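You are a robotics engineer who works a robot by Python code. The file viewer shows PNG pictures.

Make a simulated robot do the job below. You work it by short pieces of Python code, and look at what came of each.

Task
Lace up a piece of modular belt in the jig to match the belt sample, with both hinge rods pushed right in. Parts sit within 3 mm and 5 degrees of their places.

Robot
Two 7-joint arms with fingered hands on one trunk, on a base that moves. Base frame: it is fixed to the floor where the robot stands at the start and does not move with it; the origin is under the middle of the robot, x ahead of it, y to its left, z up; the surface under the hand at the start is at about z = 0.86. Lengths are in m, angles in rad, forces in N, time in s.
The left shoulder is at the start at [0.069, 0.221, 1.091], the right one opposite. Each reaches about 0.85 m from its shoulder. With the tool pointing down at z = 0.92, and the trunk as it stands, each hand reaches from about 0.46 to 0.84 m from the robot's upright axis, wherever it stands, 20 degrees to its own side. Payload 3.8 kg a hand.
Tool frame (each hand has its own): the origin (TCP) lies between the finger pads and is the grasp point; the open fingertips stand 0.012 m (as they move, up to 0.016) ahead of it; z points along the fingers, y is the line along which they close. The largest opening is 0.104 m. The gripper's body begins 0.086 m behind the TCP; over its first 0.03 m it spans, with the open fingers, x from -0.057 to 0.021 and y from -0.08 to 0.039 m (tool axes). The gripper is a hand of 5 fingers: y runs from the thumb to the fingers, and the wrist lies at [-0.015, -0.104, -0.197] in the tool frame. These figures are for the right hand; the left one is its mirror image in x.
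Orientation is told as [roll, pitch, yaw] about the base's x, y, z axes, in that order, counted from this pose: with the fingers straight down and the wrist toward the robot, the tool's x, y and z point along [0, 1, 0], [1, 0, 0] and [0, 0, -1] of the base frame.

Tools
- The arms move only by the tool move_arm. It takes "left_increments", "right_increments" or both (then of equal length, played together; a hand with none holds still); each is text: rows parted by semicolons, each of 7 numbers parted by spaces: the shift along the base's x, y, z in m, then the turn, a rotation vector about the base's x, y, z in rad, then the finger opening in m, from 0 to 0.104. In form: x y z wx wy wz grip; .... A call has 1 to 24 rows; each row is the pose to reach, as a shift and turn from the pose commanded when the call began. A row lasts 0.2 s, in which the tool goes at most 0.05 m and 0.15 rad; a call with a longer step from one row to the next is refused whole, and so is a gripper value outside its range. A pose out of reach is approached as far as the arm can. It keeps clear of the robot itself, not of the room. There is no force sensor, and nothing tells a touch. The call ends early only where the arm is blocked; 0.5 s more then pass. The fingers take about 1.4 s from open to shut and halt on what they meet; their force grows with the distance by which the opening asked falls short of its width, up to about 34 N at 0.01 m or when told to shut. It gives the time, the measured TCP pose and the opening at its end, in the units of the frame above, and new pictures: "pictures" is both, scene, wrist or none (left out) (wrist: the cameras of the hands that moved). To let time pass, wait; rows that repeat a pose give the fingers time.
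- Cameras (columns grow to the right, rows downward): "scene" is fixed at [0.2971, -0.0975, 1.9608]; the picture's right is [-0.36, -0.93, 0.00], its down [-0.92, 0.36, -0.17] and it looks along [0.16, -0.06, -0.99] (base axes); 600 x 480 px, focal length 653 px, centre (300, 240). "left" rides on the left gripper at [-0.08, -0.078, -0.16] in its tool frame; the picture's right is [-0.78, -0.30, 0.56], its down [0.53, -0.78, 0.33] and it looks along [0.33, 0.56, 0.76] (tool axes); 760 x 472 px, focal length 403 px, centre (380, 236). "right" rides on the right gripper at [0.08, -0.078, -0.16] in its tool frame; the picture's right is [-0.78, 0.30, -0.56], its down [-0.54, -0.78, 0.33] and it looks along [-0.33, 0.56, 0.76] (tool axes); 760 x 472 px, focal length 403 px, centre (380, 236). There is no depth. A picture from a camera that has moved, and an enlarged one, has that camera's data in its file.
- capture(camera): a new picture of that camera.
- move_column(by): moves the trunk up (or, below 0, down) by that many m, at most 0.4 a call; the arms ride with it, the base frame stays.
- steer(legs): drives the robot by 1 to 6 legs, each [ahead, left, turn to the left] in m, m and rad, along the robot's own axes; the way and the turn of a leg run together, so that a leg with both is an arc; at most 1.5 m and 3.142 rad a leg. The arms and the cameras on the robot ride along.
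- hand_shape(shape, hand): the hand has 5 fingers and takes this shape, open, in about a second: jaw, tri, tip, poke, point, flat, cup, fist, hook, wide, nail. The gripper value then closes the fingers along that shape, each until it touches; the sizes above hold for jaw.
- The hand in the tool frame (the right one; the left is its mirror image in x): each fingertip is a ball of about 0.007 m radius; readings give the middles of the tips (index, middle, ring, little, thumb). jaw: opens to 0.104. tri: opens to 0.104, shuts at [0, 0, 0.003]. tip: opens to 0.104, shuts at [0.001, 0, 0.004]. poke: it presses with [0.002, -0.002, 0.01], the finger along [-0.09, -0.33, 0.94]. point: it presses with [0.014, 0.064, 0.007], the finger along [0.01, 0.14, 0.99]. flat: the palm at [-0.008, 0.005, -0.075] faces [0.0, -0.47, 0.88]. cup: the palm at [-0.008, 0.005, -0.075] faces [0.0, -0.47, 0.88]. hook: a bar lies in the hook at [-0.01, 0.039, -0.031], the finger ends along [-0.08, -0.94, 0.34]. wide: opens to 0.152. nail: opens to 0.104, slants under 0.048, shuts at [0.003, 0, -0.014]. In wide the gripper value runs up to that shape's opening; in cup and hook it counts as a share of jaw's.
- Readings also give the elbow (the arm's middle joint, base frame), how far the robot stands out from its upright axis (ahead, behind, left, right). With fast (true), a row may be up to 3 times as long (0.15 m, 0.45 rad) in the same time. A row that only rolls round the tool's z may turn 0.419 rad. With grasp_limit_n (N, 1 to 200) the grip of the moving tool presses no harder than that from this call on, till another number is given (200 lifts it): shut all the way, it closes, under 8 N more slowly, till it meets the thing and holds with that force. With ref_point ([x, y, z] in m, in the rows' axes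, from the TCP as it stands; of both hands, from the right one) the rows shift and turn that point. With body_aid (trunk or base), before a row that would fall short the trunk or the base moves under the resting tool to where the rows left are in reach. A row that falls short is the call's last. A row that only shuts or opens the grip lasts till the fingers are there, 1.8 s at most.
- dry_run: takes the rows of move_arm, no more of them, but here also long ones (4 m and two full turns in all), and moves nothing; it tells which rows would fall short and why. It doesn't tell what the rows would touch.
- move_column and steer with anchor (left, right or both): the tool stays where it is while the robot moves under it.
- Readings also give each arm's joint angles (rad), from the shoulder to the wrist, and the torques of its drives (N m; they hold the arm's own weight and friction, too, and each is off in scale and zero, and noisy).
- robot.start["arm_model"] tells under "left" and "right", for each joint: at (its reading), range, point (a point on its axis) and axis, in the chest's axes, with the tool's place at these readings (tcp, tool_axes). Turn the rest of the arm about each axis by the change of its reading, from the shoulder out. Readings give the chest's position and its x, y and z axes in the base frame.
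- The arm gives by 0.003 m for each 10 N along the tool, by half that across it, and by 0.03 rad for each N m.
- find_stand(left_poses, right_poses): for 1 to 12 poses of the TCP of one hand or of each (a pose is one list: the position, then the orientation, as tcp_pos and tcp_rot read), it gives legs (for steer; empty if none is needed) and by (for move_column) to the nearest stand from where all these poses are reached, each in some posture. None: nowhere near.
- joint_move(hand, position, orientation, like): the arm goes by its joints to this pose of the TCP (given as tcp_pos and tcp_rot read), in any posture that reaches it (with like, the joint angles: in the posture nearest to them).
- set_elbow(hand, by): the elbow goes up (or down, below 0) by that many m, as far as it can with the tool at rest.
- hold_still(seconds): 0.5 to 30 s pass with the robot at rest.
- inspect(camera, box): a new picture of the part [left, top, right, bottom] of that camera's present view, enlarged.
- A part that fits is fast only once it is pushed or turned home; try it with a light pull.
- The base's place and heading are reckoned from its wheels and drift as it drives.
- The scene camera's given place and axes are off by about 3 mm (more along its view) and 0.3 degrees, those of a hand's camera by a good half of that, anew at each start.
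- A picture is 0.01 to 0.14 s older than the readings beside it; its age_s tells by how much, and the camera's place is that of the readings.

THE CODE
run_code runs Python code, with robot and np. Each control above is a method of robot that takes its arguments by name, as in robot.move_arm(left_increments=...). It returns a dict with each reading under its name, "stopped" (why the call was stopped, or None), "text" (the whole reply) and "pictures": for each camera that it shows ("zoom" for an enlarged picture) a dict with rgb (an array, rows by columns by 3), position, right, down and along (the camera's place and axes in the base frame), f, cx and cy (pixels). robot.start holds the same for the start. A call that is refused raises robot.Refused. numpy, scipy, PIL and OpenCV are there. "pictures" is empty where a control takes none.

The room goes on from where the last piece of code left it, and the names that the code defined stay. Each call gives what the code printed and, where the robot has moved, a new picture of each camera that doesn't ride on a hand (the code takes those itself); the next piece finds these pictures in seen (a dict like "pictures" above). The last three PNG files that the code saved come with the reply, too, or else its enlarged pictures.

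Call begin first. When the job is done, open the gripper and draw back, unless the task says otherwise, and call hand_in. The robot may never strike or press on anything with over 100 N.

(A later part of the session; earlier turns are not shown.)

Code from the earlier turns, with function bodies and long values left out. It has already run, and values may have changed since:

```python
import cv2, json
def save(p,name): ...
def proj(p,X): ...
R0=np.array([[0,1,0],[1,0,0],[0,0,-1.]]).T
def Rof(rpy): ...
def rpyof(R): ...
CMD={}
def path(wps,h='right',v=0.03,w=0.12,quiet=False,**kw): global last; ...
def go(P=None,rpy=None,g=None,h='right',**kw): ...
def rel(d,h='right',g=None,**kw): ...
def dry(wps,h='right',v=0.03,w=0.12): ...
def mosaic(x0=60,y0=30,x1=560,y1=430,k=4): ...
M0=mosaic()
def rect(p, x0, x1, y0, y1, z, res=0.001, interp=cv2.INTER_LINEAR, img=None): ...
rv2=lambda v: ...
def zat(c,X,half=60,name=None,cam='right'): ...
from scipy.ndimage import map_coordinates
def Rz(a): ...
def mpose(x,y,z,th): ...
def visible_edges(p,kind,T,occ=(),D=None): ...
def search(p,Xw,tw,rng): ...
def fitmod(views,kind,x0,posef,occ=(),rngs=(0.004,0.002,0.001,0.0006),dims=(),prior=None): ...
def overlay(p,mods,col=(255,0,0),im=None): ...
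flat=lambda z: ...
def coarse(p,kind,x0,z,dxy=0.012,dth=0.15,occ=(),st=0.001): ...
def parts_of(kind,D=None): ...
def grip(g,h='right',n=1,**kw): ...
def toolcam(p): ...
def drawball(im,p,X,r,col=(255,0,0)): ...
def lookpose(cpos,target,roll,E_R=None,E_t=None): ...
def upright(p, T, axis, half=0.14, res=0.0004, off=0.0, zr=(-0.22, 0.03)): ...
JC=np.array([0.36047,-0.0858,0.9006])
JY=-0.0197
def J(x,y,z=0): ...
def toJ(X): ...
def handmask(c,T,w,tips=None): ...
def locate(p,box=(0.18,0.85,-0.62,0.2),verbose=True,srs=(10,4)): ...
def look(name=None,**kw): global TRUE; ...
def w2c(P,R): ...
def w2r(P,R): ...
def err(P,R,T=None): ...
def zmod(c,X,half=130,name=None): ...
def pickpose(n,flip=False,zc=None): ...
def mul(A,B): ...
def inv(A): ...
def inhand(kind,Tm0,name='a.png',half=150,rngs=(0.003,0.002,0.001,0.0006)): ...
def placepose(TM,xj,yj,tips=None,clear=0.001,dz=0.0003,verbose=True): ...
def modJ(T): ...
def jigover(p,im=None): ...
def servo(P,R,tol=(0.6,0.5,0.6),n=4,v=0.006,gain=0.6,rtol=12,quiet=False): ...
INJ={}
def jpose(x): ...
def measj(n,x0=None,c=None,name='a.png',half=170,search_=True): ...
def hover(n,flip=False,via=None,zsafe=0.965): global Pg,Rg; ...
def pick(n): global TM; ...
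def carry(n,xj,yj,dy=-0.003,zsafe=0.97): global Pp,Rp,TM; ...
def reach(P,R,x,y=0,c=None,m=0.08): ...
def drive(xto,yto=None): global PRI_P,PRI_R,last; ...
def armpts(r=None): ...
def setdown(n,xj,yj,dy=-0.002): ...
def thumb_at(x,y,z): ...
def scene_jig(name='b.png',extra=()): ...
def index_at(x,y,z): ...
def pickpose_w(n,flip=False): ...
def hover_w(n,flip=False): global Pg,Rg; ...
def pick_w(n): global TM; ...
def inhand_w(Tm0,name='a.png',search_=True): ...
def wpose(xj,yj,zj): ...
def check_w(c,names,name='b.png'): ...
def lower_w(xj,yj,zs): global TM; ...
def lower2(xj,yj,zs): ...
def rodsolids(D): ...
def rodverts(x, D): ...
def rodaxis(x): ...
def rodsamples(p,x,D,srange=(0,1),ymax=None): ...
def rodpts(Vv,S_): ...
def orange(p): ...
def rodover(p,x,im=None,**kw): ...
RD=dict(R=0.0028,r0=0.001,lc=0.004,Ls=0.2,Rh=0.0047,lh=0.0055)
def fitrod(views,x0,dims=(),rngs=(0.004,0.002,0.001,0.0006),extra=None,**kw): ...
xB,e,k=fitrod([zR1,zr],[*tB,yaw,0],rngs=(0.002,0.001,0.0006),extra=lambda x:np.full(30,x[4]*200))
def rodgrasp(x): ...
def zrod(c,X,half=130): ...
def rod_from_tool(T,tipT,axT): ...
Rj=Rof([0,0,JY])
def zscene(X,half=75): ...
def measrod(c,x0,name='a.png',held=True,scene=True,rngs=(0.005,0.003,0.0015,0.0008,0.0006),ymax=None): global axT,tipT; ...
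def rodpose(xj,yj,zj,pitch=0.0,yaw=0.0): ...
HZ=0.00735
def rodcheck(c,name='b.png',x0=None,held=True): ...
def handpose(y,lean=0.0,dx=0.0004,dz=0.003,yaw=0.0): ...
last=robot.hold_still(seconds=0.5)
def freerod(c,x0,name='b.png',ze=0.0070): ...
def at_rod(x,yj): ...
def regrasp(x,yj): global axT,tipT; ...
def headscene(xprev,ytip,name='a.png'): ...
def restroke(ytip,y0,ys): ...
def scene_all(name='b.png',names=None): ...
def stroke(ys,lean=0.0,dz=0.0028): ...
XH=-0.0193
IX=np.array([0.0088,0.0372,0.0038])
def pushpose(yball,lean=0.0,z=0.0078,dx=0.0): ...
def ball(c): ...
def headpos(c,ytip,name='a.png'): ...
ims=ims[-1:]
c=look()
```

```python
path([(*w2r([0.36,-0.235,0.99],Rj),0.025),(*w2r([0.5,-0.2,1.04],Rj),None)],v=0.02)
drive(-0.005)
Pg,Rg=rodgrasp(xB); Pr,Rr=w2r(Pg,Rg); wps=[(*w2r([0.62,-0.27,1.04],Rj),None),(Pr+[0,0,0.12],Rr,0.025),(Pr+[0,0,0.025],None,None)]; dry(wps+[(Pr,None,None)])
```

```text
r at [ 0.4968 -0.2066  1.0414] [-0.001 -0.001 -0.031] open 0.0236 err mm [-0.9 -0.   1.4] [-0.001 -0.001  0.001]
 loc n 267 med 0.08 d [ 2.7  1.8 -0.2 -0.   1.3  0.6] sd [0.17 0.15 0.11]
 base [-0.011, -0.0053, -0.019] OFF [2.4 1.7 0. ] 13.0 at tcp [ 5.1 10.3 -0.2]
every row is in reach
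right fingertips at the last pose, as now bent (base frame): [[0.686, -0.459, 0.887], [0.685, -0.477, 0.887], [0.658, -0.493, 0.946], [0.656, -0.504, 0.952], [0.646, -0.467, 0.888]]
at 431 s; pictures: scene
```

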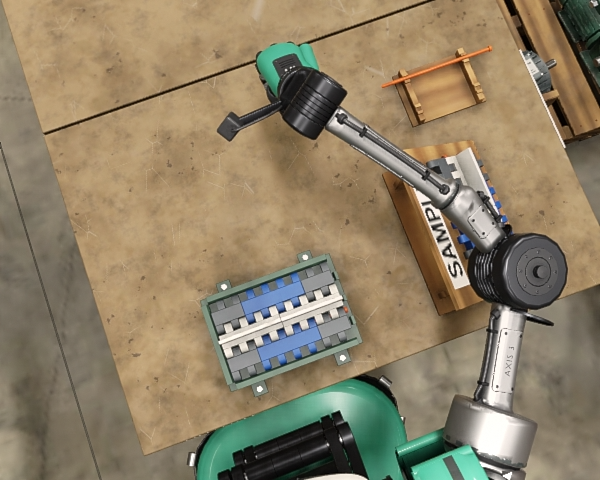

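```python
path(wps,v=0.02); print(armpts()[3:6].round(3)); assert armpts()[3:5,2].min()>1.08; c=look()
c=servo(Pg+[0,0,0.012],Rg,n=1); c=servo(Pg,Rg,n=5,tol=(0.5,1.0,0.5))
z=zrod(c,xB[:3]+rodaxis(xB)*0.035); i1=rodover(z,xB)
x,e,k=fitrod([z],xB,rngs=(0.001,0.0006),srange=(0,0.07),extra=lambda x:np.r_[np.repeat((x[2]-xB[2])*1e3,10),np.repeat(x[4]*200,10)]); print(((x-xB)*1e3).round(2),e,k); assert np.abs(x-xB)[:3].max()<0.001
Tg=c['true']; tipT=Tg[1].T@(x[:3]-Tg[0]); axT=Tg[1].T@rodaxis(x); print(tipT*1e3,axT)
grip(0.012); r=grip(0.0,grasp_limit_n=10); print(r['right_opening'],(np.array(last['right_fingertips'])[[0,1,4]]*1e3).round(1).tolist())
rel([0,0,0.025],v=0.005); print(last['right_opening'],(np.array(last['right_fingertips'])[[0,1,4]]*1e3).round(1).tolist())
c=look(); x=rod_from_tool(c['true'],tipT,axT); z=zrod(c,x[:3]+rodaxis(x)*0.035); save(np.vstack([i1,rodover(z,x)]),'a.png')
```

```text
r at [ 0.664  -0.4678  0.9145] [-0.003  0.001 -0.032] open 0.0236 err mm [-1.1 -0.5 -2.7] [-0.003  0.001 -0.   ]
[[ 0.232 -0.454  1.082]
 [ 0.337 -0.482  1.089]
 [ 0.559 -0.479  1.114]]
 loc n 92 med 0.08 d [-0.5 -0.1  0.5  1.1 -1.4  0.4] sd [0.08 0.08 0.22]
 servo 0 err [1.61 0.05 0.66] [-1.2 -0.3 -0.9]
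 servo 1 err [ 0.07 -0.77 -0.31] [-1.4 -1.  -0.8]
[-0.05  0.08  0.    1.36 -0.08] 0.058 [153]
[66.85173324 -0.19370161  2.89588138] [-0.99999677  0.00215936  0.0013434 ]
0.0019 [[9.2, 9.3, 3.5], [-9.2, 9.4, 3.6], [0.7, -8.2, 2.8]]
r at [ 0.665  -0.4659  0.9181] [ 0.007 -0.004 -0.032] open 0.0016 err mm [ 1.1  0.9 -0.1] [ 0.004 -0.005 -0.003]
0.0016 [[8.3, 7.5, 3.6], [-7.5, 8.6, 4.1], [0.7, -8.2, 2.8]]
 loc n 82 med 0.09 d [-0.7 -0.7  0.3 -0.9 -1.3 -0.4] sd [0.11 0.11 0.24]
at 441 s; pictures: scene, a.png
```

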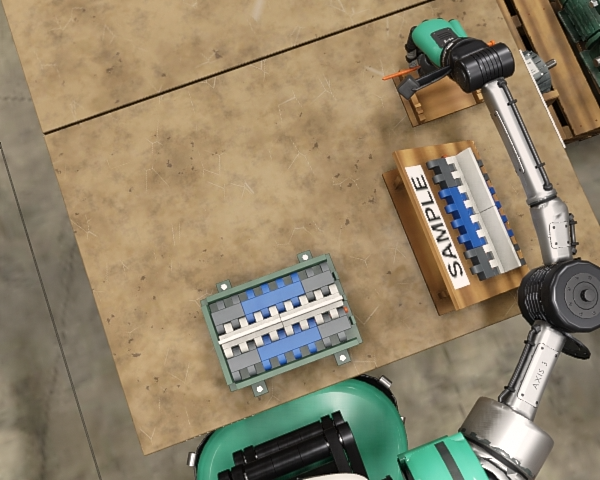

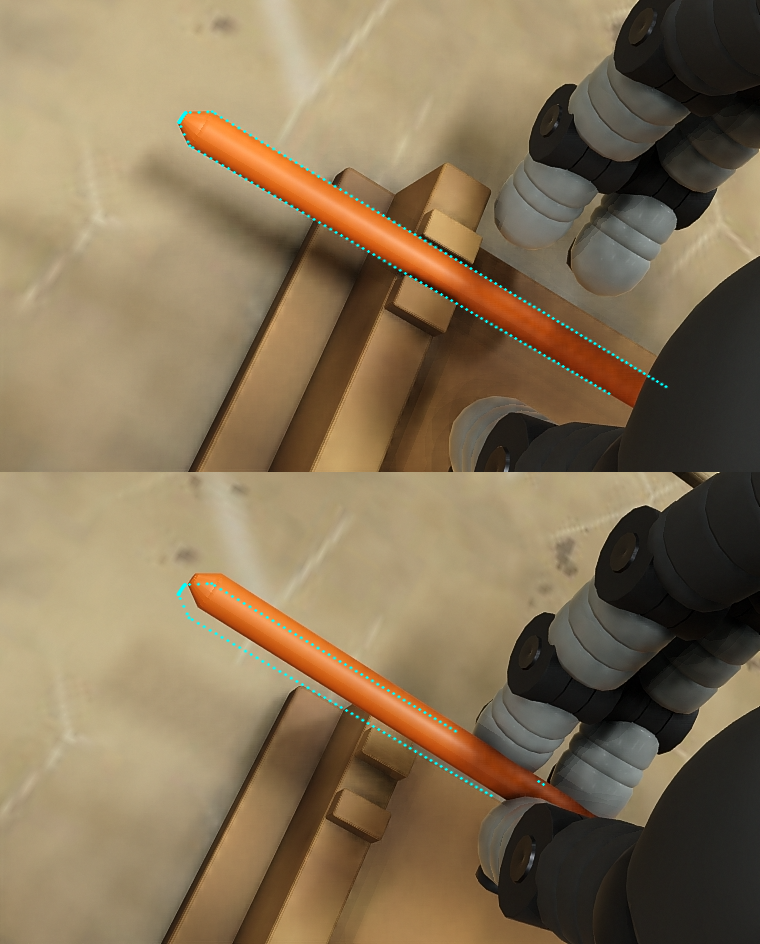

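```python
path([(CMD['right'][0]+[-0.01,0.01,0.115],None,None),(*w2r([0.62,-0.30,1.035],Rj),None),(*w2r([0.57,-0.15,1.02],Rj),None)],v=0.018)
drive(-0.17)
path([(*w2r([0.468,-0.15,0.99],Rj),None),(*w2r([0.468,-0.16,0.928],Rj),None)],v=0.015)
c=look(); print(last['right_opening'],(np.array(last['right_fingertips'])[[0,1,4]]*1e3).round(1).tolist())
def measrod2(c,name='a.png',starts=(0,-0.025,0.025)):
    global tipT,axT
    x0=rod_from_tool(c['true'],tipT,axT); a=rodaxis(x0); T=c['true']; vs=[zrod(c,x0[:3]+a*0.035,120),zat(c,x0[:3]+a*0.175,80),zscene(x0[:3]+a*0.1)]
    sg=(T[0]-x0[:3])@a; G=x0[:3]+a*sg; best=None
    def ex(x):
        tp=T[1].T@(x[:3]-T[0]); aa=T[1].T@rodaxis(x); g=tp-aa*tp[0]/aa[0]
        return np.repeat([(g[1]+0.0003)*1e3*0.15,(g[2]-0.0032)*1e3*0.15],6)
    for dy in starts:
        xs_=x0.copy(); xs_[3]+=dy; xs_[:3]=G-rodaxis(xs_)*sg
        x,e,k=fitrod(vs,xs_,rngs=(0.003,0.0015,0.0008,0.0006),extra=ex); s=sum(k)/(e+0.1)
        if best is None or s>best[0]: best=(s,x,e,k)
    _,x,e,k=best; tp=T[1].T@(x[:3]-T[0]); aa=T[1].T@rodaxis(x); g=tp-aa*tp[0]/aa[0]
    print(' rod tip in jig',(toJ(x[:3])*1e3).round(2),'yaw,pitch',round((x[3]-JY)*1e3,1),round(x[4]*1e3,1),'| tool tip',(tp*1e3).round(1),'at grasp',(g[1:]*1e3).round(1),'res',e,k)
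    assert abs(tp[0]-tipT[0])<0.003 and abs(g[2]-0.0032)<0.003
    tipT,axT=tp,aa
    ims=[cv2.copyMakeBorder(rodover(z,x),0,480-z['rgb'].shape[0],0,760-z['rgb'].shape[1],cv2.BORDER_CONSTANT) for z in vs]
    save(np.vstack([np.hstack(ims[:2]),np.hstack([ims[2],ims[2]*0])]),name); return x
axT=rv2([0,0.06,0])@axT*1.0 if False else axT
# start from the droop seen with the first rod
g0=tipT-axT*tipT[0]/axT[0]; axT=np.array([-1,-0.02,0.065]); axT/=np.linalg.norm(axT); tipT=g0-axT*0.0668
x=measrod2(c,starts=(0,-0.025,0.025,-0.05,0.05))
```

```text
r at [ 0.5675 -0.1595  1.0187] [-0.001  0.    -0.036] open 0.0025 err mm [ 1.9 -0.4 -1.3] [-0.001  0.    -0.003]
 loc n 210 med 0.05 d [-2.4 -0.3 -0.2 -0.7  0.7  1.9] sd [0.07 0.13 0.13]
 base [-0.1612, 0.0012, -0.02] OFF [-0.3  0.6  0. ] 14.9 at tcp [ 2.   6.8 -0.2]
r at [ 0.4671 -0.1677  0.9284] [ 0.001  0.001 -0.036] open 0.0026 err mm [ 1.2 -0.1  0.4] [ 0.001  0.001 -0.001]
 loc n 207 med 0.06 d [-1.2  0.5 -0.3 -1.   1.5  1.4] sd [0.05 0.06 0.18]
0.0026 [[9.1, 8.1, 3.9], [-9.1, 7.9, 4.6], [1.0, -7.9, 3.2]]
 rod tip in jig [111.9   -4.83  30.05] yaw,pitch -28.4 68.4 | tool tip [66.6  1.9 -2.5] at grasp [0. 2.] res 0.07 [131, 126, 269]
at 452 s; pictures: scene, a.png
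```

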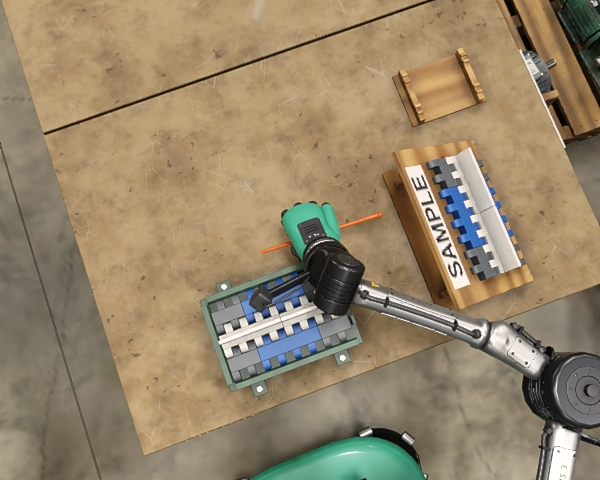

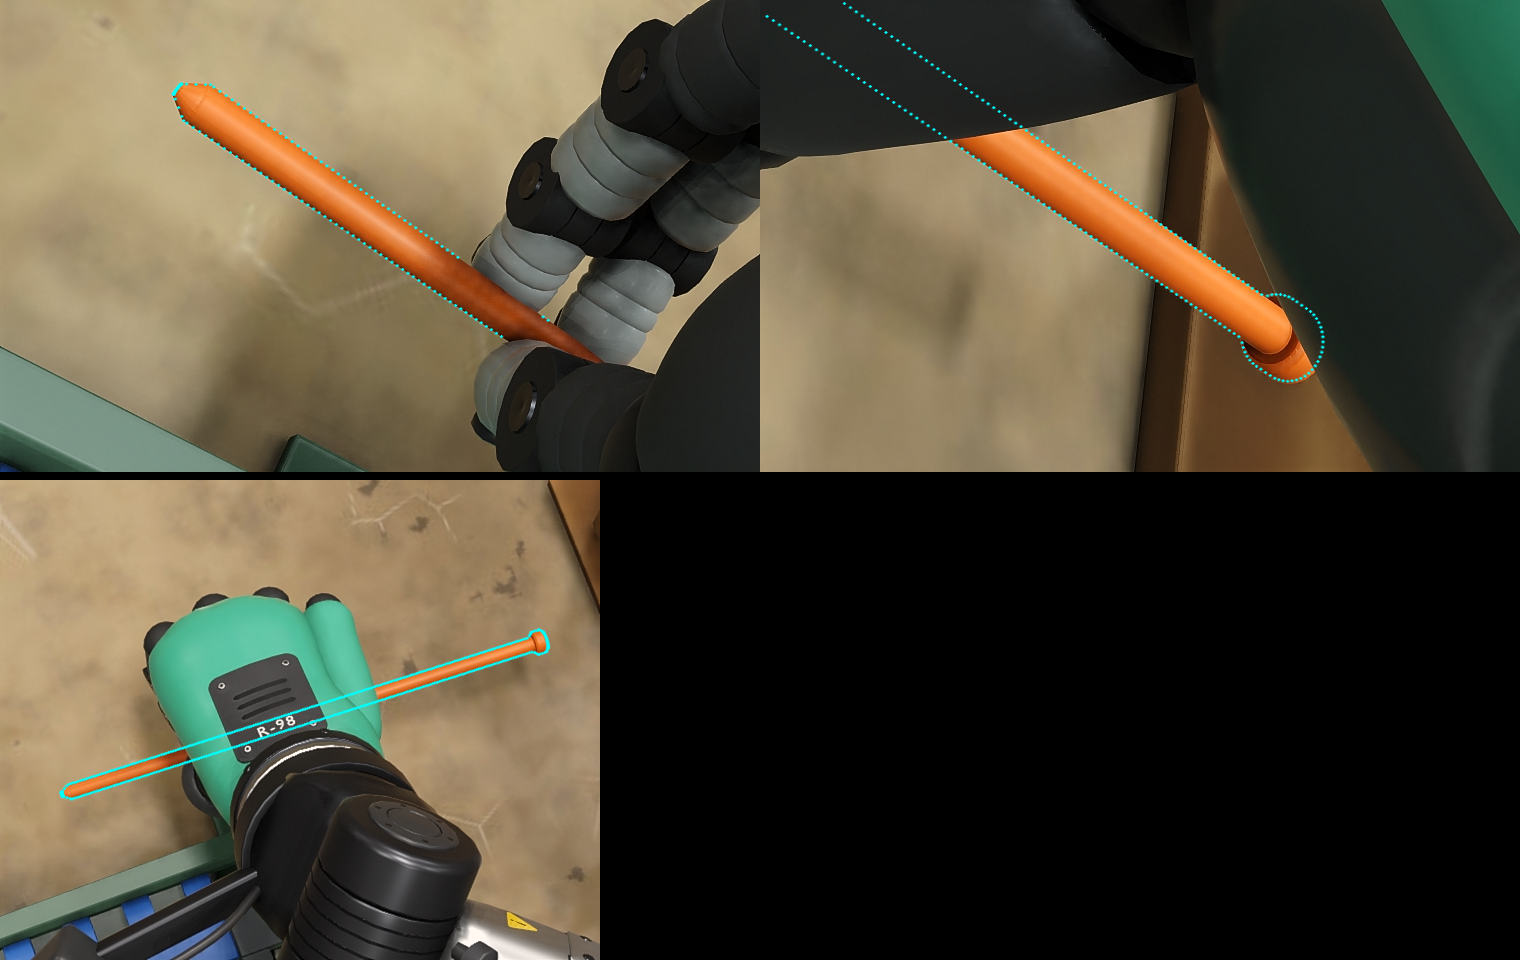

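```python
XH=0.0187
path([(*w2c(*rodpose(0.105,-0.08,0.018)),None),(*w2c(*rodpose(0.10,-0.110,0.0125)),None)],v=0.01)
c=look(); x=measrod2(c)
path([(*w2c(*rodpose(0.095,-0.110,0.0125)),None),(*w2c(*rodpose(XH,-0.110,0.0125)),None)],v=0.012); print(armpts()[3:6].round(3))
c=look(); x=measrod2(c)
for i in range(4):
    c=servo(*rodpose(XH,-0.1028,HZ-0.0002),n=2,v=0.004,tol=(0.5,0.8,0.5)); x=measrod2(c); tj=toJ(x[:3])
    if abs(tj[0]-XH)<0.0006 and abs(tj[2]-HZ)<0.0007: break
z=zat(c,x[:3],80); save(overlay(z,[(k[0],jpose(v)) for k,v in INJ.items()],im=rodover(z,x)),'b.png')
```

```text
r at [ 0.4526 -0.2733  0.9149] [-0.067 -0.002 -0.009] open 0.003 err mm [ 0.4 -0.9 -0.1] [ 0.002 -0.001 -0.003]
 loc n 136 med 0.07 d [-1.1  0.1 -0.1  0.5 -0.4 -0.5] sd [0.07 0.07 0.18]
 rod tip in jig [  97.84 -111.71   12.17] yaw,pitch 16.4 4.6 | tool tip [66.1  0.6 -2.9] at grasp [-0.   1.8] res 0.065 [130, 115, 136]
r at [ 0.3732 -0.2683  0.9166] [-0.075  0.001 -0.016] open 0.0024 err mm [ 1.1 -0.4  1. ] [-0.002  0.     0.007]
[[ 0.023 -0.486  1.09 ]
 [ 0.116 -0.429  1.097]
 [ 0.267 -0.265  1.113]]
 loc n 103 med 0.05 d [-1.1  0.4 -0.6  0.2  0.1 -0.6] sd [0.12 0.1  0.22]
 rod tip in jig [  18.42 -109.01   13.82] yaw,pitch 10.0 10.6 | tool tip [66.1  0.3 -3.5] at grasp [-0.2  2.1] res 0.074 [127, 117, 137]
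 servo 0 err [-0.24 -0.79  0.27] [2.9 4.4 1.7]
 rod tip in jig [  18.3  -103.83    7.76] yaw,pitch 1.2 1.9 | tool tip [65.8  0.2 -3.7] at grasp [-0.3  1.9] res 0.071 [100, 120, 145]
at 458 s; pictures: scene, a.png, b.png
```

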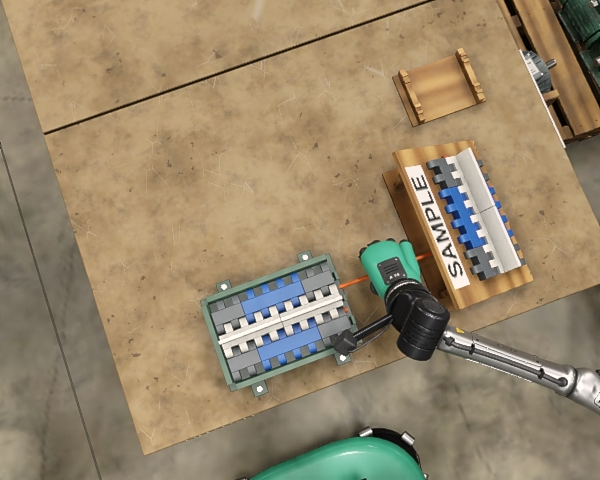

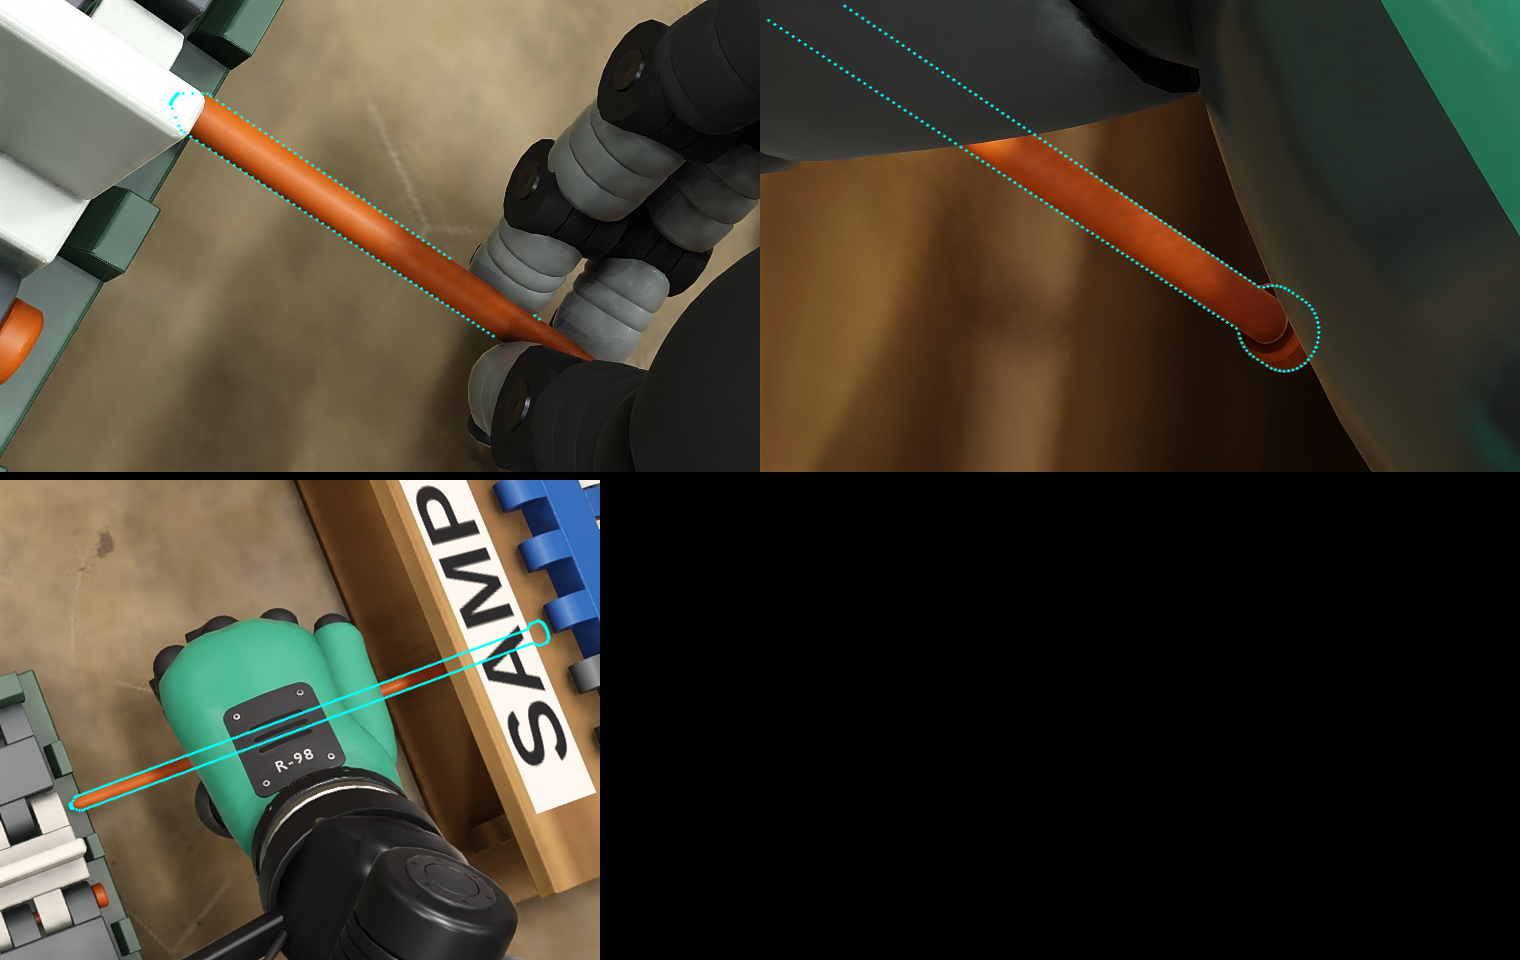

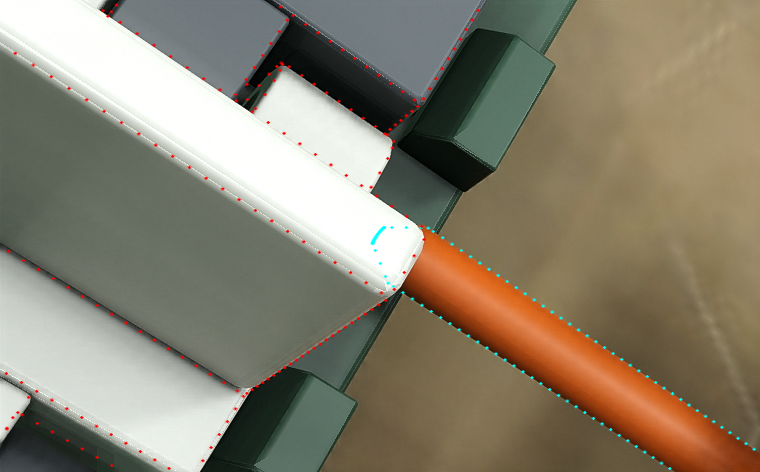

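```python
for yj in(-0.093,-0.083):
    go(*w2c(*rodpose(XH,yj,HZ-0.0002)),v=0.002,quiet=True); c=look(verbose=False); x=rodcheck(c)
    if abs((c['true'][1].T@(x[:3]-c['true'][0]))[0]-tipT[0])>0.003: print('slip'); break
print(rpyof(c['true'][1]))
```

```text
tip [ 19.7 -91.7   6.2] entry [ 19.6 -99.6   6.2] yaw,pitch -9.3 -7.4 tool tip [66.4  0.5 -3.4] tcp [  19.2 -158.2    8.4] 0.074 [73, 117, 123]
 tip [ 19.  -85.6   6.5] entry [ 18.9 -99.6   6.7] yaw,pitch -3.2 -17.9 tool tip [64.7  0.9 -2.1] tcp [  18.6 -150.3    9.9] 0.093 [49, 118, 114]
[-0.08507408 -0.00210446 -0.01064158]
at 461 s; pictures: scene, b.png, a.png
```

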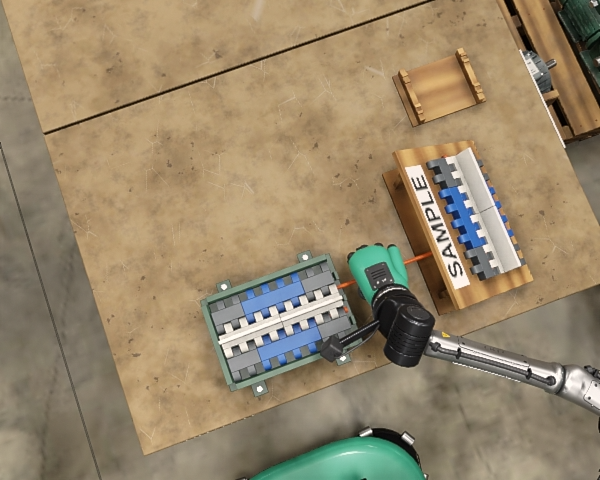

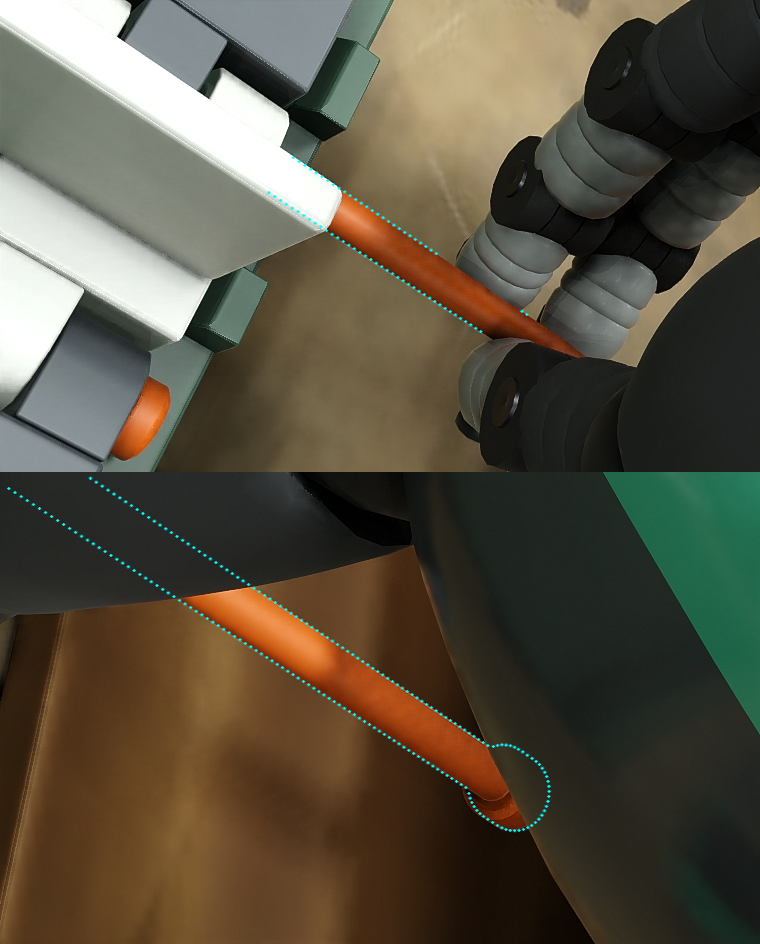

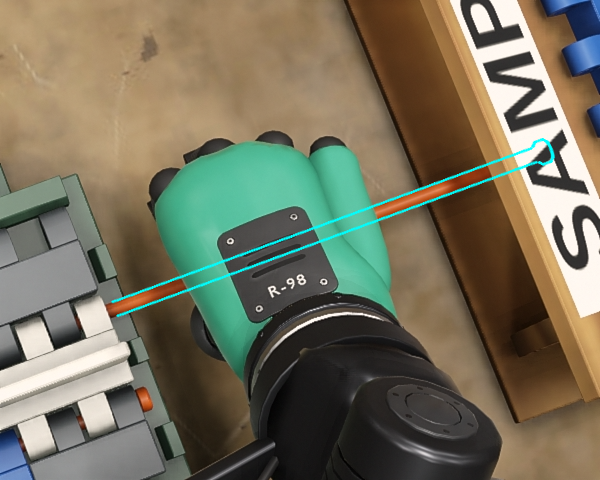

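```python
XH=0.0188
for y,ln in((-0.139,-0.075),(-0.128,-0.065)):
    go(*w2c(*handpose(y,ln,dz=0.0018,yaw=0.005)),v=0.003,quiet=True); c=look(verbose=False); x=rodcheck(c,name='b.png')
ytip=toJ(c['true'][0])[1]+tipT[0]; print('tip expected',ytip)
assert abs(toJ(x[:3])[1]-ytip)<0.004
grip(0.018); last=robot.hold_still(seconds=0.5)
x=np.r_[J(XH,ytip,0.0082),JY,0.04]; P,R=at_rod(x,-0.172); go(*w2c(P,R),v=0.008); c=look(); x=freerod(c,x)
```

```text
tip [ 19.3 -72.5   6.7] entry [ 19.2 -99.6   6.7] yaw,pitch -5.8 -0.8 tool tip [65.6  0.7 -3.5] tcp [  19.2 -138.2    8.1] 0.07 [16, 118, 124]
 tip [ 19.4 -59.3   4.2] entry [ 19.4 -99.6   5.3] yaw,pitch -0.0 -25.7 tool tip [68.4  0.1  0.3] tcp [  19.2 -127.5    9. ] 0.073 [7, 98, 142]
tip expected -0.06171809095305565
r at [ 0.3722 -0.2669  0.9088] [ 0.001  0.    -0.033] open 0.0164 err mm [-0.2 -2.3  0.9] [-0.     0.001 -0.   ]
 loc n 101 med 0.07 d [-0.2  0.9  0.1  0.8 -0.1  0.7] sd [0.14 0.11 0.23]
 free: tip [ 18.8 -61.3   7.5] entry [ 19.  -99.6   6.3] yaw,pitch 5.3 30.8 0.081 [168, 179]
at 467 s; pictures: scene, b.png, a.png
```

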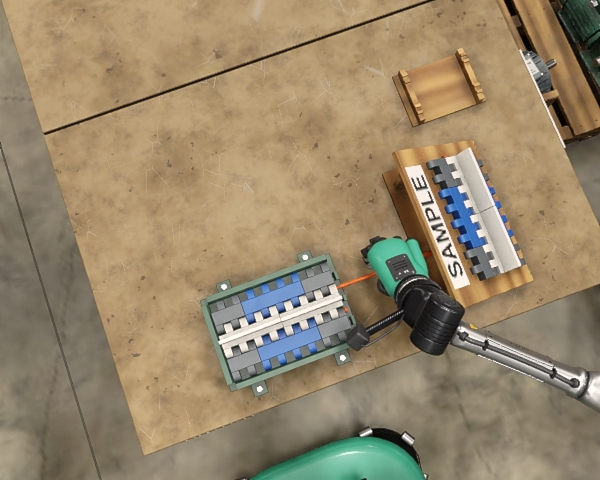

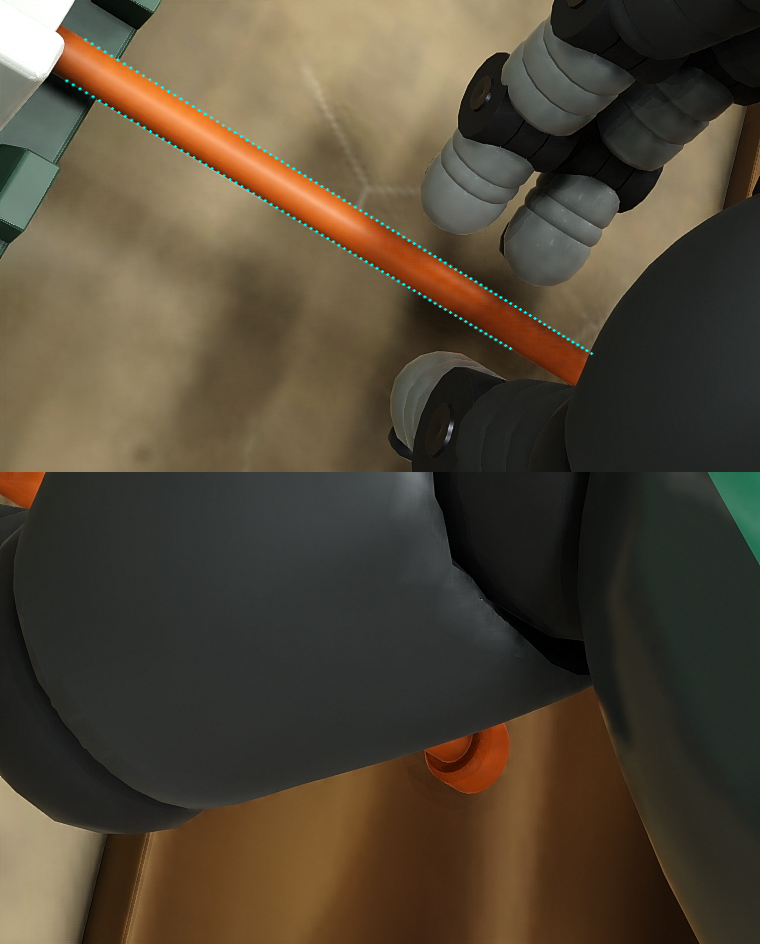

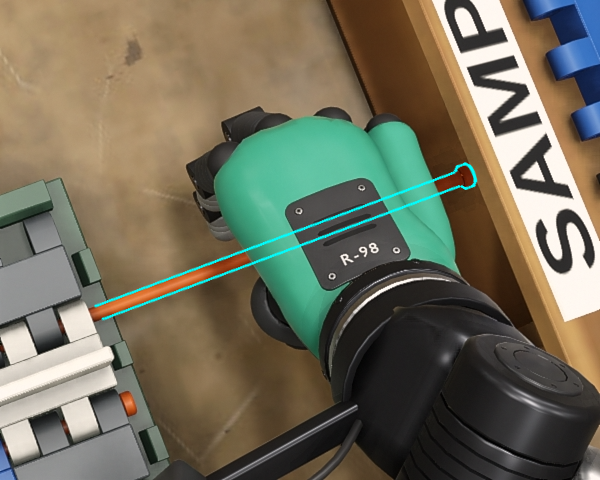

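```python
regrasp(x,-0.172)
c=stroke([-0.171,-0.160,-0.149,-0.138,-0.128],lean=-0.02,dz=0.0025); tj=toJ(c['true'][0]); headscene(None,tj[1]+tipT[0]); z=zrod(c,J(XH,-0.08,0.01),190); save(z,'b.png')
```

```text
servo 0 err [-0.37  0.38 -0.56] [ 1.7  0.2 -3.8]
 open 0.002 [[7.5, 7.3, 3.5], [-9.4, 7.2, 2.7], [0.1, -7.5, 2.0]]
tcp [  19.7 -170.6    9.9]
tcp [  18.6 -159.9    9.7]
tcp [  19.5 -148.9   10.4]
tcp [  19.2 -138.     8.9]
tcp [  19.  -128.9   10.9]
 head end at y_j -226.6 -> tip -20.3  expected -18.6
at 476 s; pictures: scene, a.png, b.png
```

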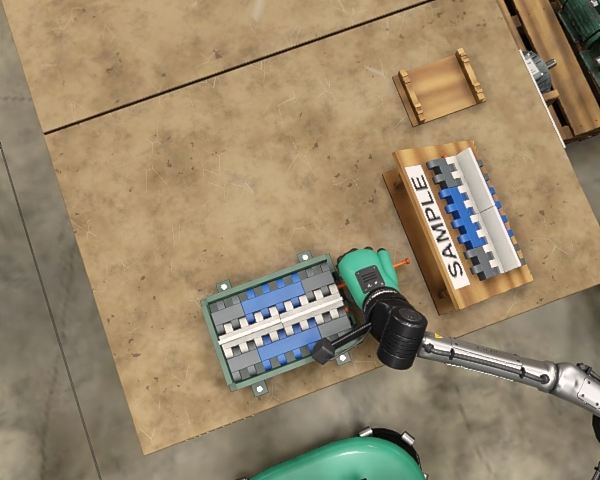

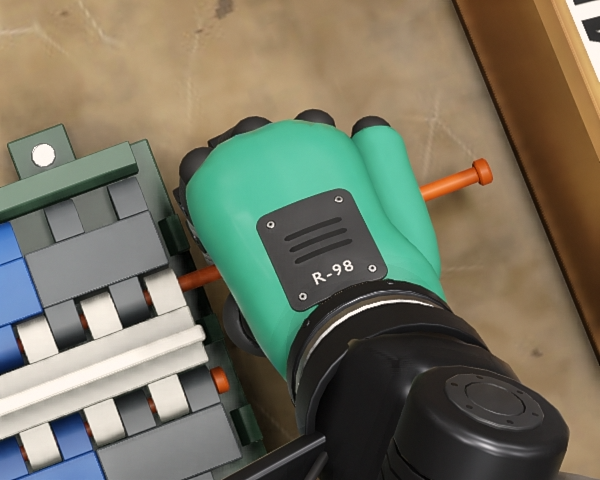

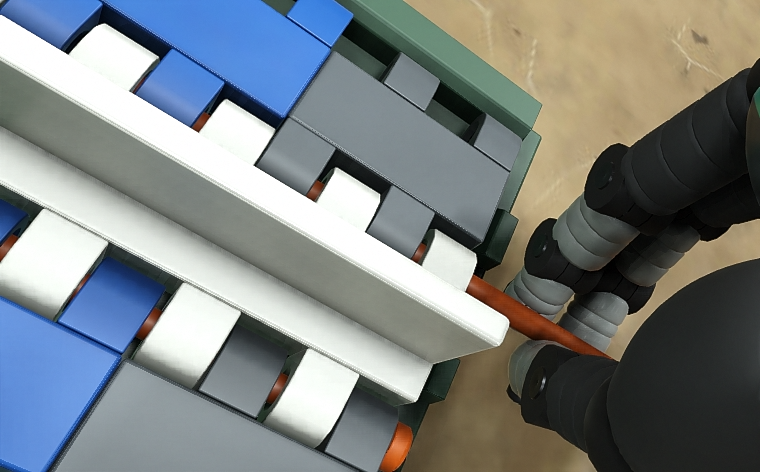

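```python
c=restroke(-0.0195,-0.172,[-0.161,-0.150,-0.139,-0.128])
grip(0.02); go(*w2c(*handpose(-0.158,0.0)),v=0.008,quiet=True); c=look()
x=freerod(c,np.r_[J(XH,0.0245,0.0076),JY,0.005],name=None); z=zrod(c,c['true'][0],150); save(rodover(z,x),'a.png')
```

```text
free: tip [ 18.9 -19.5   7.8] entry [ 18.8 -99.6   6.4] yaw,pitch -1.0 16.4 0.075 [163, 49, 124]
 servo 0 err [ 0.28  0.57 -0.09] [-4.9 -5.5 -6. ]
 open 0.0073 [[8.0, 9.5, 2.7], [-8.2, 9.4, 3.6], [1.1, -7.0, 0.4]]
tcp [  19.2 -161.     9.8]
tcp [  20.  -150.1    9.7]
tcp [  18.6 -138.6   11.4]
tcp [  18.5 -128.4    9.8]
 loc n 92 med 0.07 d [-1.   0.4 -0.8  0.3  0.3  0.2] sd [0.18 0.13 0.29]
 free: tip [18.5 25.1  8.2] entry [ 18.9 -99.6   6.5] yaw,pitch 2.6 13.5 0.069 [140, 109, 93]
at 490 s; pictures: scene, b.png, a.png
```

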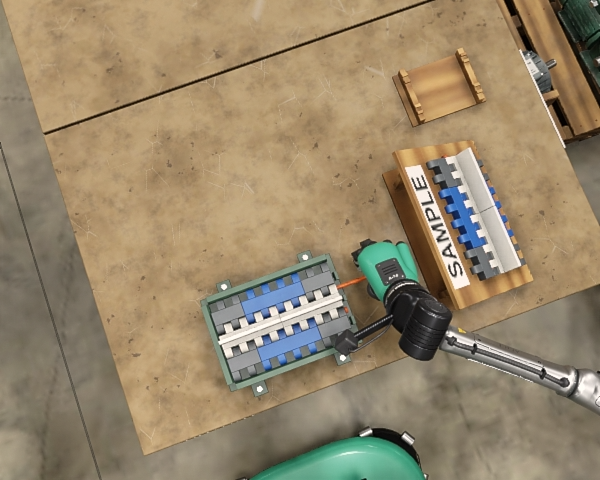

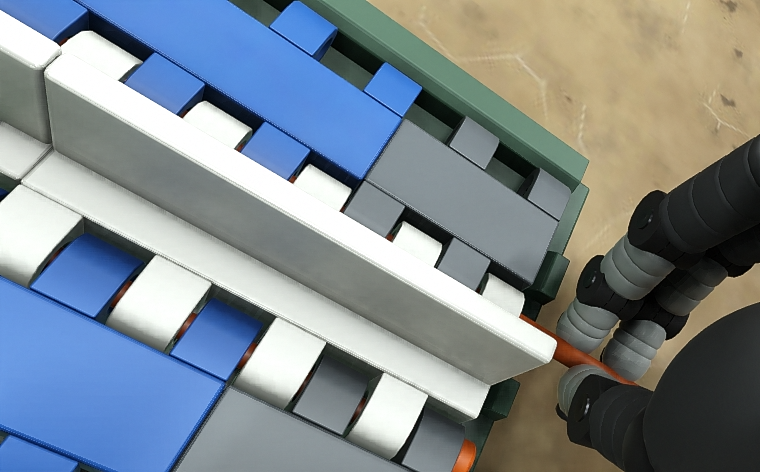

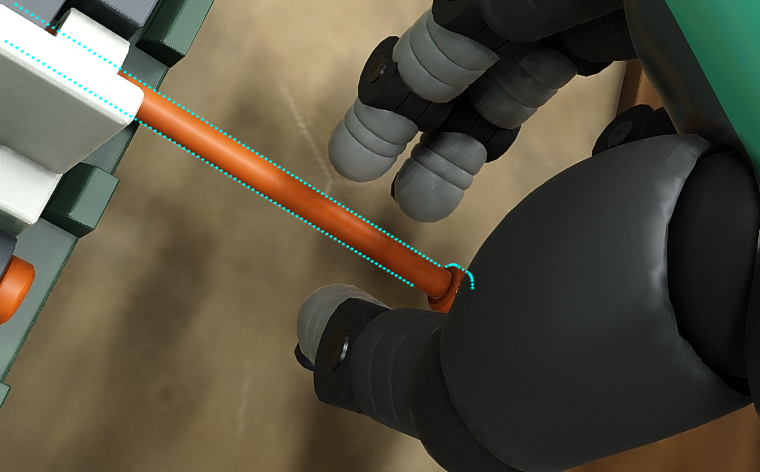

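```python
regrasp(x,-0.157); c=stroke([-0.148,-0.138,-0.128])
grip(0.03); go(*w2c(*handpose(-0.150,0.0)),v=0.008,quiet=True); c=look()
x=freerod(c,np.r_[J(XH,0.054,0.0076),JY,0.003],name=None); z=zrod(c,c['true'][0],150); save(rodover(z,x),'b.png')
yend=toJ(x[:3])[1]-RD['Ls']-RD['lh']; print('head end',yend); assert -0.156<yend<-0.145
go(*w2c(*handpose(-0.174,0.0)),0.03,v=0.008,quiet=True); grip(0.060)
go(*w2c(*pushpose(-0.165)),v=0.008,quiet=True); look(verbose=False); c=servo(*pushpose(-0.163),n=3,tol=(0.7,1,0.6))
for yb,ln in((-0.150,0.0),(-0.138,0.04),(-0.126,0.08),(-0.118,0.1)):
    go(*w2c(*pushpose(yb,ln)),v=0.003,quiet=True); c=look(verbose=False); b=ball(c); print('ball',(b*1e3).round(1),np.array(last['right_fingertips'])[0]*1e3); headpos(c,b[1]+0.007+RD['Ls']+RD['lh'])
```

```text
servo 0 err [0.37 0.36 0.14] [ 6.3  0.6 -1.1]
 open 0.0002 [[8.9, 6.9, 4.9], [-7.7, 6.6, 4.3], [0.2, -8.3, 3.5]]
tcp [  18.9 -148.6    9.9]
tcp [  19.4 -137.5   10.8]
tcp [  19.2 -128.4    9.9]
 loc n 85 med 0.06 d [-1.6  0.1 -0.1  0.5  0.5 -0.6] sd [0.2  0.16 0.34]
 free: tip [18.1 53.2  8.1] entry [ 18.5 -99.6   6.7] yaw,pitch 2.1 9.1 0.07 [119, 124, 68]
head end -0.15304566941036624
 servo 1 err [ 0.15 -0.54 -0.42] [-3.9  3.7  0.3]
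ball [  19.1 -149.     8.8] [ 9.  36.8  4.9]
  head shoulder y -136.7 end -141.8 0.053 [103]
ball [  18.5 -138.2    7.6] [ 9.  36.8  4.9]
  head shoulder y -126.0 end -131.2 0.044 [79]
ball [  18.3 -125.4    7.8] [ 9.  36.8  4.9]
  head shoulder y -113.3 end -118.5 0.031 [52]
ball [  19.  -119.3    8.6] [ 9.  36.8  4.9]
  head shoulder y -107.3 end -112.4 0.001 [33]
at 509 s; pictures: scene, b.png, a.png
```

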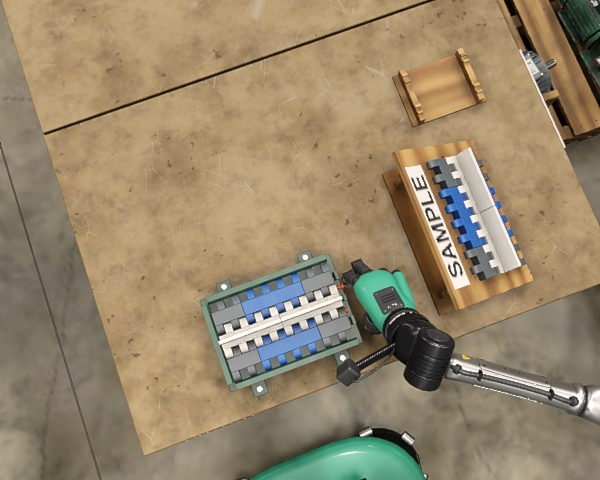

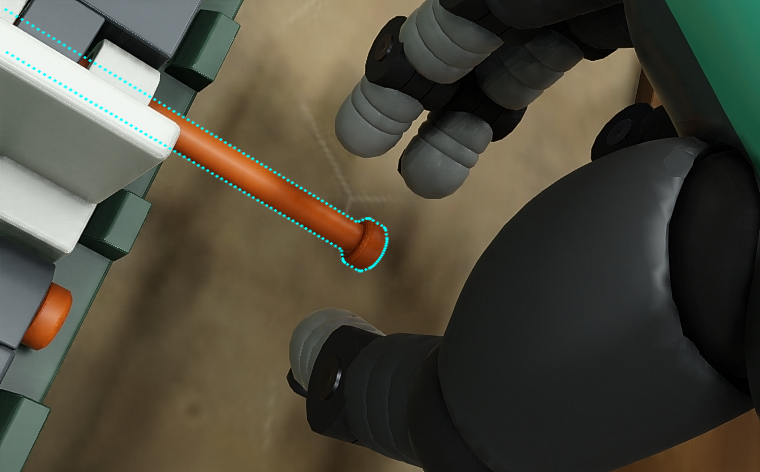

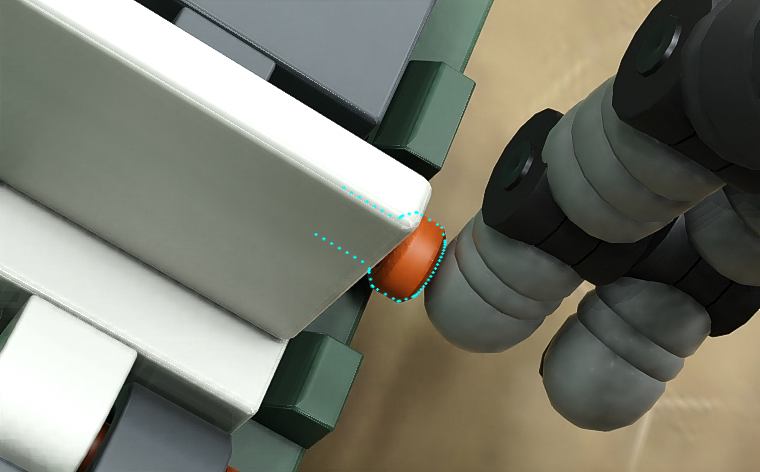

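```python
for yb in(-0.1155,-0.113,-0.1115,-0.1102):
    go(*w2c(*pushpose(yb,0.1,z=0.0085)),v=0.001,quiet=True); c=look(verbose=False); b=ball(c); print('ball',(b*1e3).round(1),np.array(last['right_fingertips'])[0]*1e3,last['right_joint torques'])
go(*w2c(*pushpose(-0.125,0.05,z=0.010)),v=0.004,quiet=True); go(*w2c(*handpose(-0.165,0.0,dz=0.04)),v=0.01,quiet=True)
path([(*w2r([0.40,-0.235,1.0],Rj),None),(*w2r([0.43,-0.2,1.02],Rof([0,0,1.35])),None)],v=0.02,w=0.1); c=look(); zE=zat(c,J(0,-0.1,0.007),70,'a.png'); zE2=zat(c,J(0,-0.0,0.007),220,'c.png'); print(last['right_elbow'])
```

```text
ball [  19.1 -114.9    8.3] [ 9.  36.8  4.9] [10.82, -0.18, 7.26, 0.16, -0.68, 0.37, 0.09]
ball [  18.9 -113.2    8.5] [ 9.  36.8  4.9] [10.85, -0.23, 7.31, 0.42, -0.68, 0.43, 0.09]
ball [  18.  -111.2    7.9] [ 9.  36.8  4.9] [10.99, -0.01, 6.92, 0.26, -0.68, 0.4, 0.07]
ball [  18.7 -110.5    8.5] [ 8.2 36.7  3.7] [11.95, -0.95, 7.28, 0.19, -0.52, 0.46, 0.08]
r at [ 0.4262 -0.2071  1.0212] [0.    0.001 1.336] open 0.0587 err mm [-1.1 -0.1  1.2] [-0.001  0.     0.001]
 loc n 151 med 0.05 d [ 0.1  0.1 -0.1  0.1  0.7 -1. ] sd [0.14 0.08 0.18]
[0.1252, -0.4098, 1.1054]
at 519 s; pictures: scene, a.png, c.png
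```

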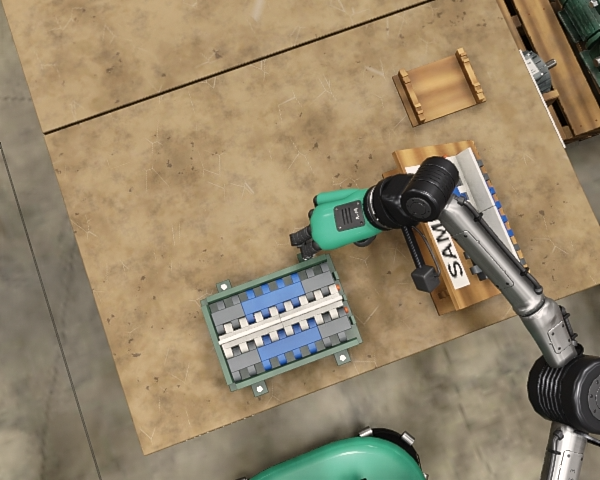

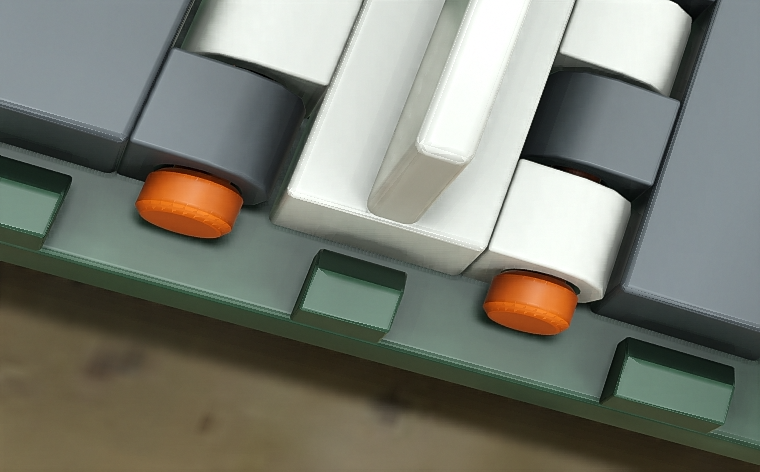

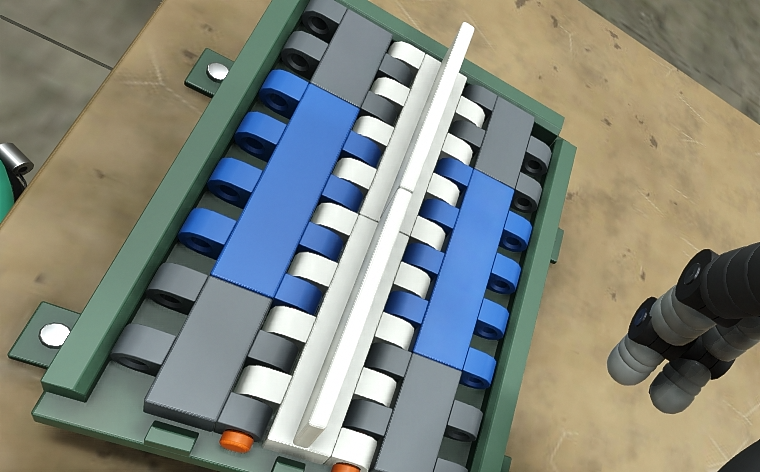

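```python
path([(*w2r([0.42,-0.2,1.1],Rof([0,0,0.2])),0.104),(*w2r([0.30,-0.45,1.16],Rof([0,0,0])),None),(*w2r([0.22,-0.58,1.16],Rof([0,0,0])),None)],v=0.025,w=0.1)
last=robot.hold_still(seconds=3)
z=scene_all('b.png')
zh=zscene(J(0,-0.08,0.007),50); save(cv2.resize(rect(zh,0.31,0.41,-0.21,-0.13,JC[2]+HZ,0.0001,cv2.INTER_CUBIC),None,fx=1,fy=1),'a.png')
o=orange(zh)['g'][...,0]/600
for xh in(-0.0188,0.0188):
    ss=np.arange(-0.115,-0.09,0.0001); uv=proj(zh,np.array([J(xh,s,HZ) for s in ss]))-0.5; v=map_coordinates(o,[uv[:,1],uv[:,0]],order=1); on=ss[v>0.2]; print('head',xh,'orange from',round(on.min()*1e3,1),'to',round(on.max()*1e3,1))
M1=mosaic(); d=cv2.absdiff(cv2.GaussianBlur(M1['rgb'],(0,0),2),cv2.GaussianBlur(M0['rgb'],(0,0),2)); save(np.hstack([cv2.resize(M1['rgb'],None,fx=0.35,fy=0.35,interpolation=cv2.INTER_AREA),cv2.resize(np.clip(d.astype(int)*4,0,255).astype(np.uint8),None,fx=0.35,fy=0.35,interpolation=cv2.INTER_AREA)]),'c.png')
```

```text
r at [ 0.212  -0.5837  1.1601] [-0.002 -0.004 -0.012] open 0.101 err mm [0.4 0.1 0.1] [-0.002 -0.004  0.003]
g3 off nominal [-0.13  0.85] yaw -3.5 res 0.14
b1 off nominal [0.02 1.31] yaw -3.4 res 0.16
g4 off nominal [-0.11  1.64] yaw 0.9 res 0.21
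g2 off nominal [0.14 0.9 ] yaw 2.9 res 0.07
b2 off nominal [0.3  1.29] yaw 1.0 res 0.1
g1 off nominal [0.25 1.83] yaw 0.0 res 0.11
w1 off nominal [-0.47  1.17] yaw -0.7 res 0.14
w2 off nominal [-0.29  1.16] yaw 4.5 res 0.09
head -0.0188 orange from -104.5 to -100.4
head 0.0188 orange from -104.6 to -100.7
at 529 s; pictures: scene, b.png, a.png, c.png
```

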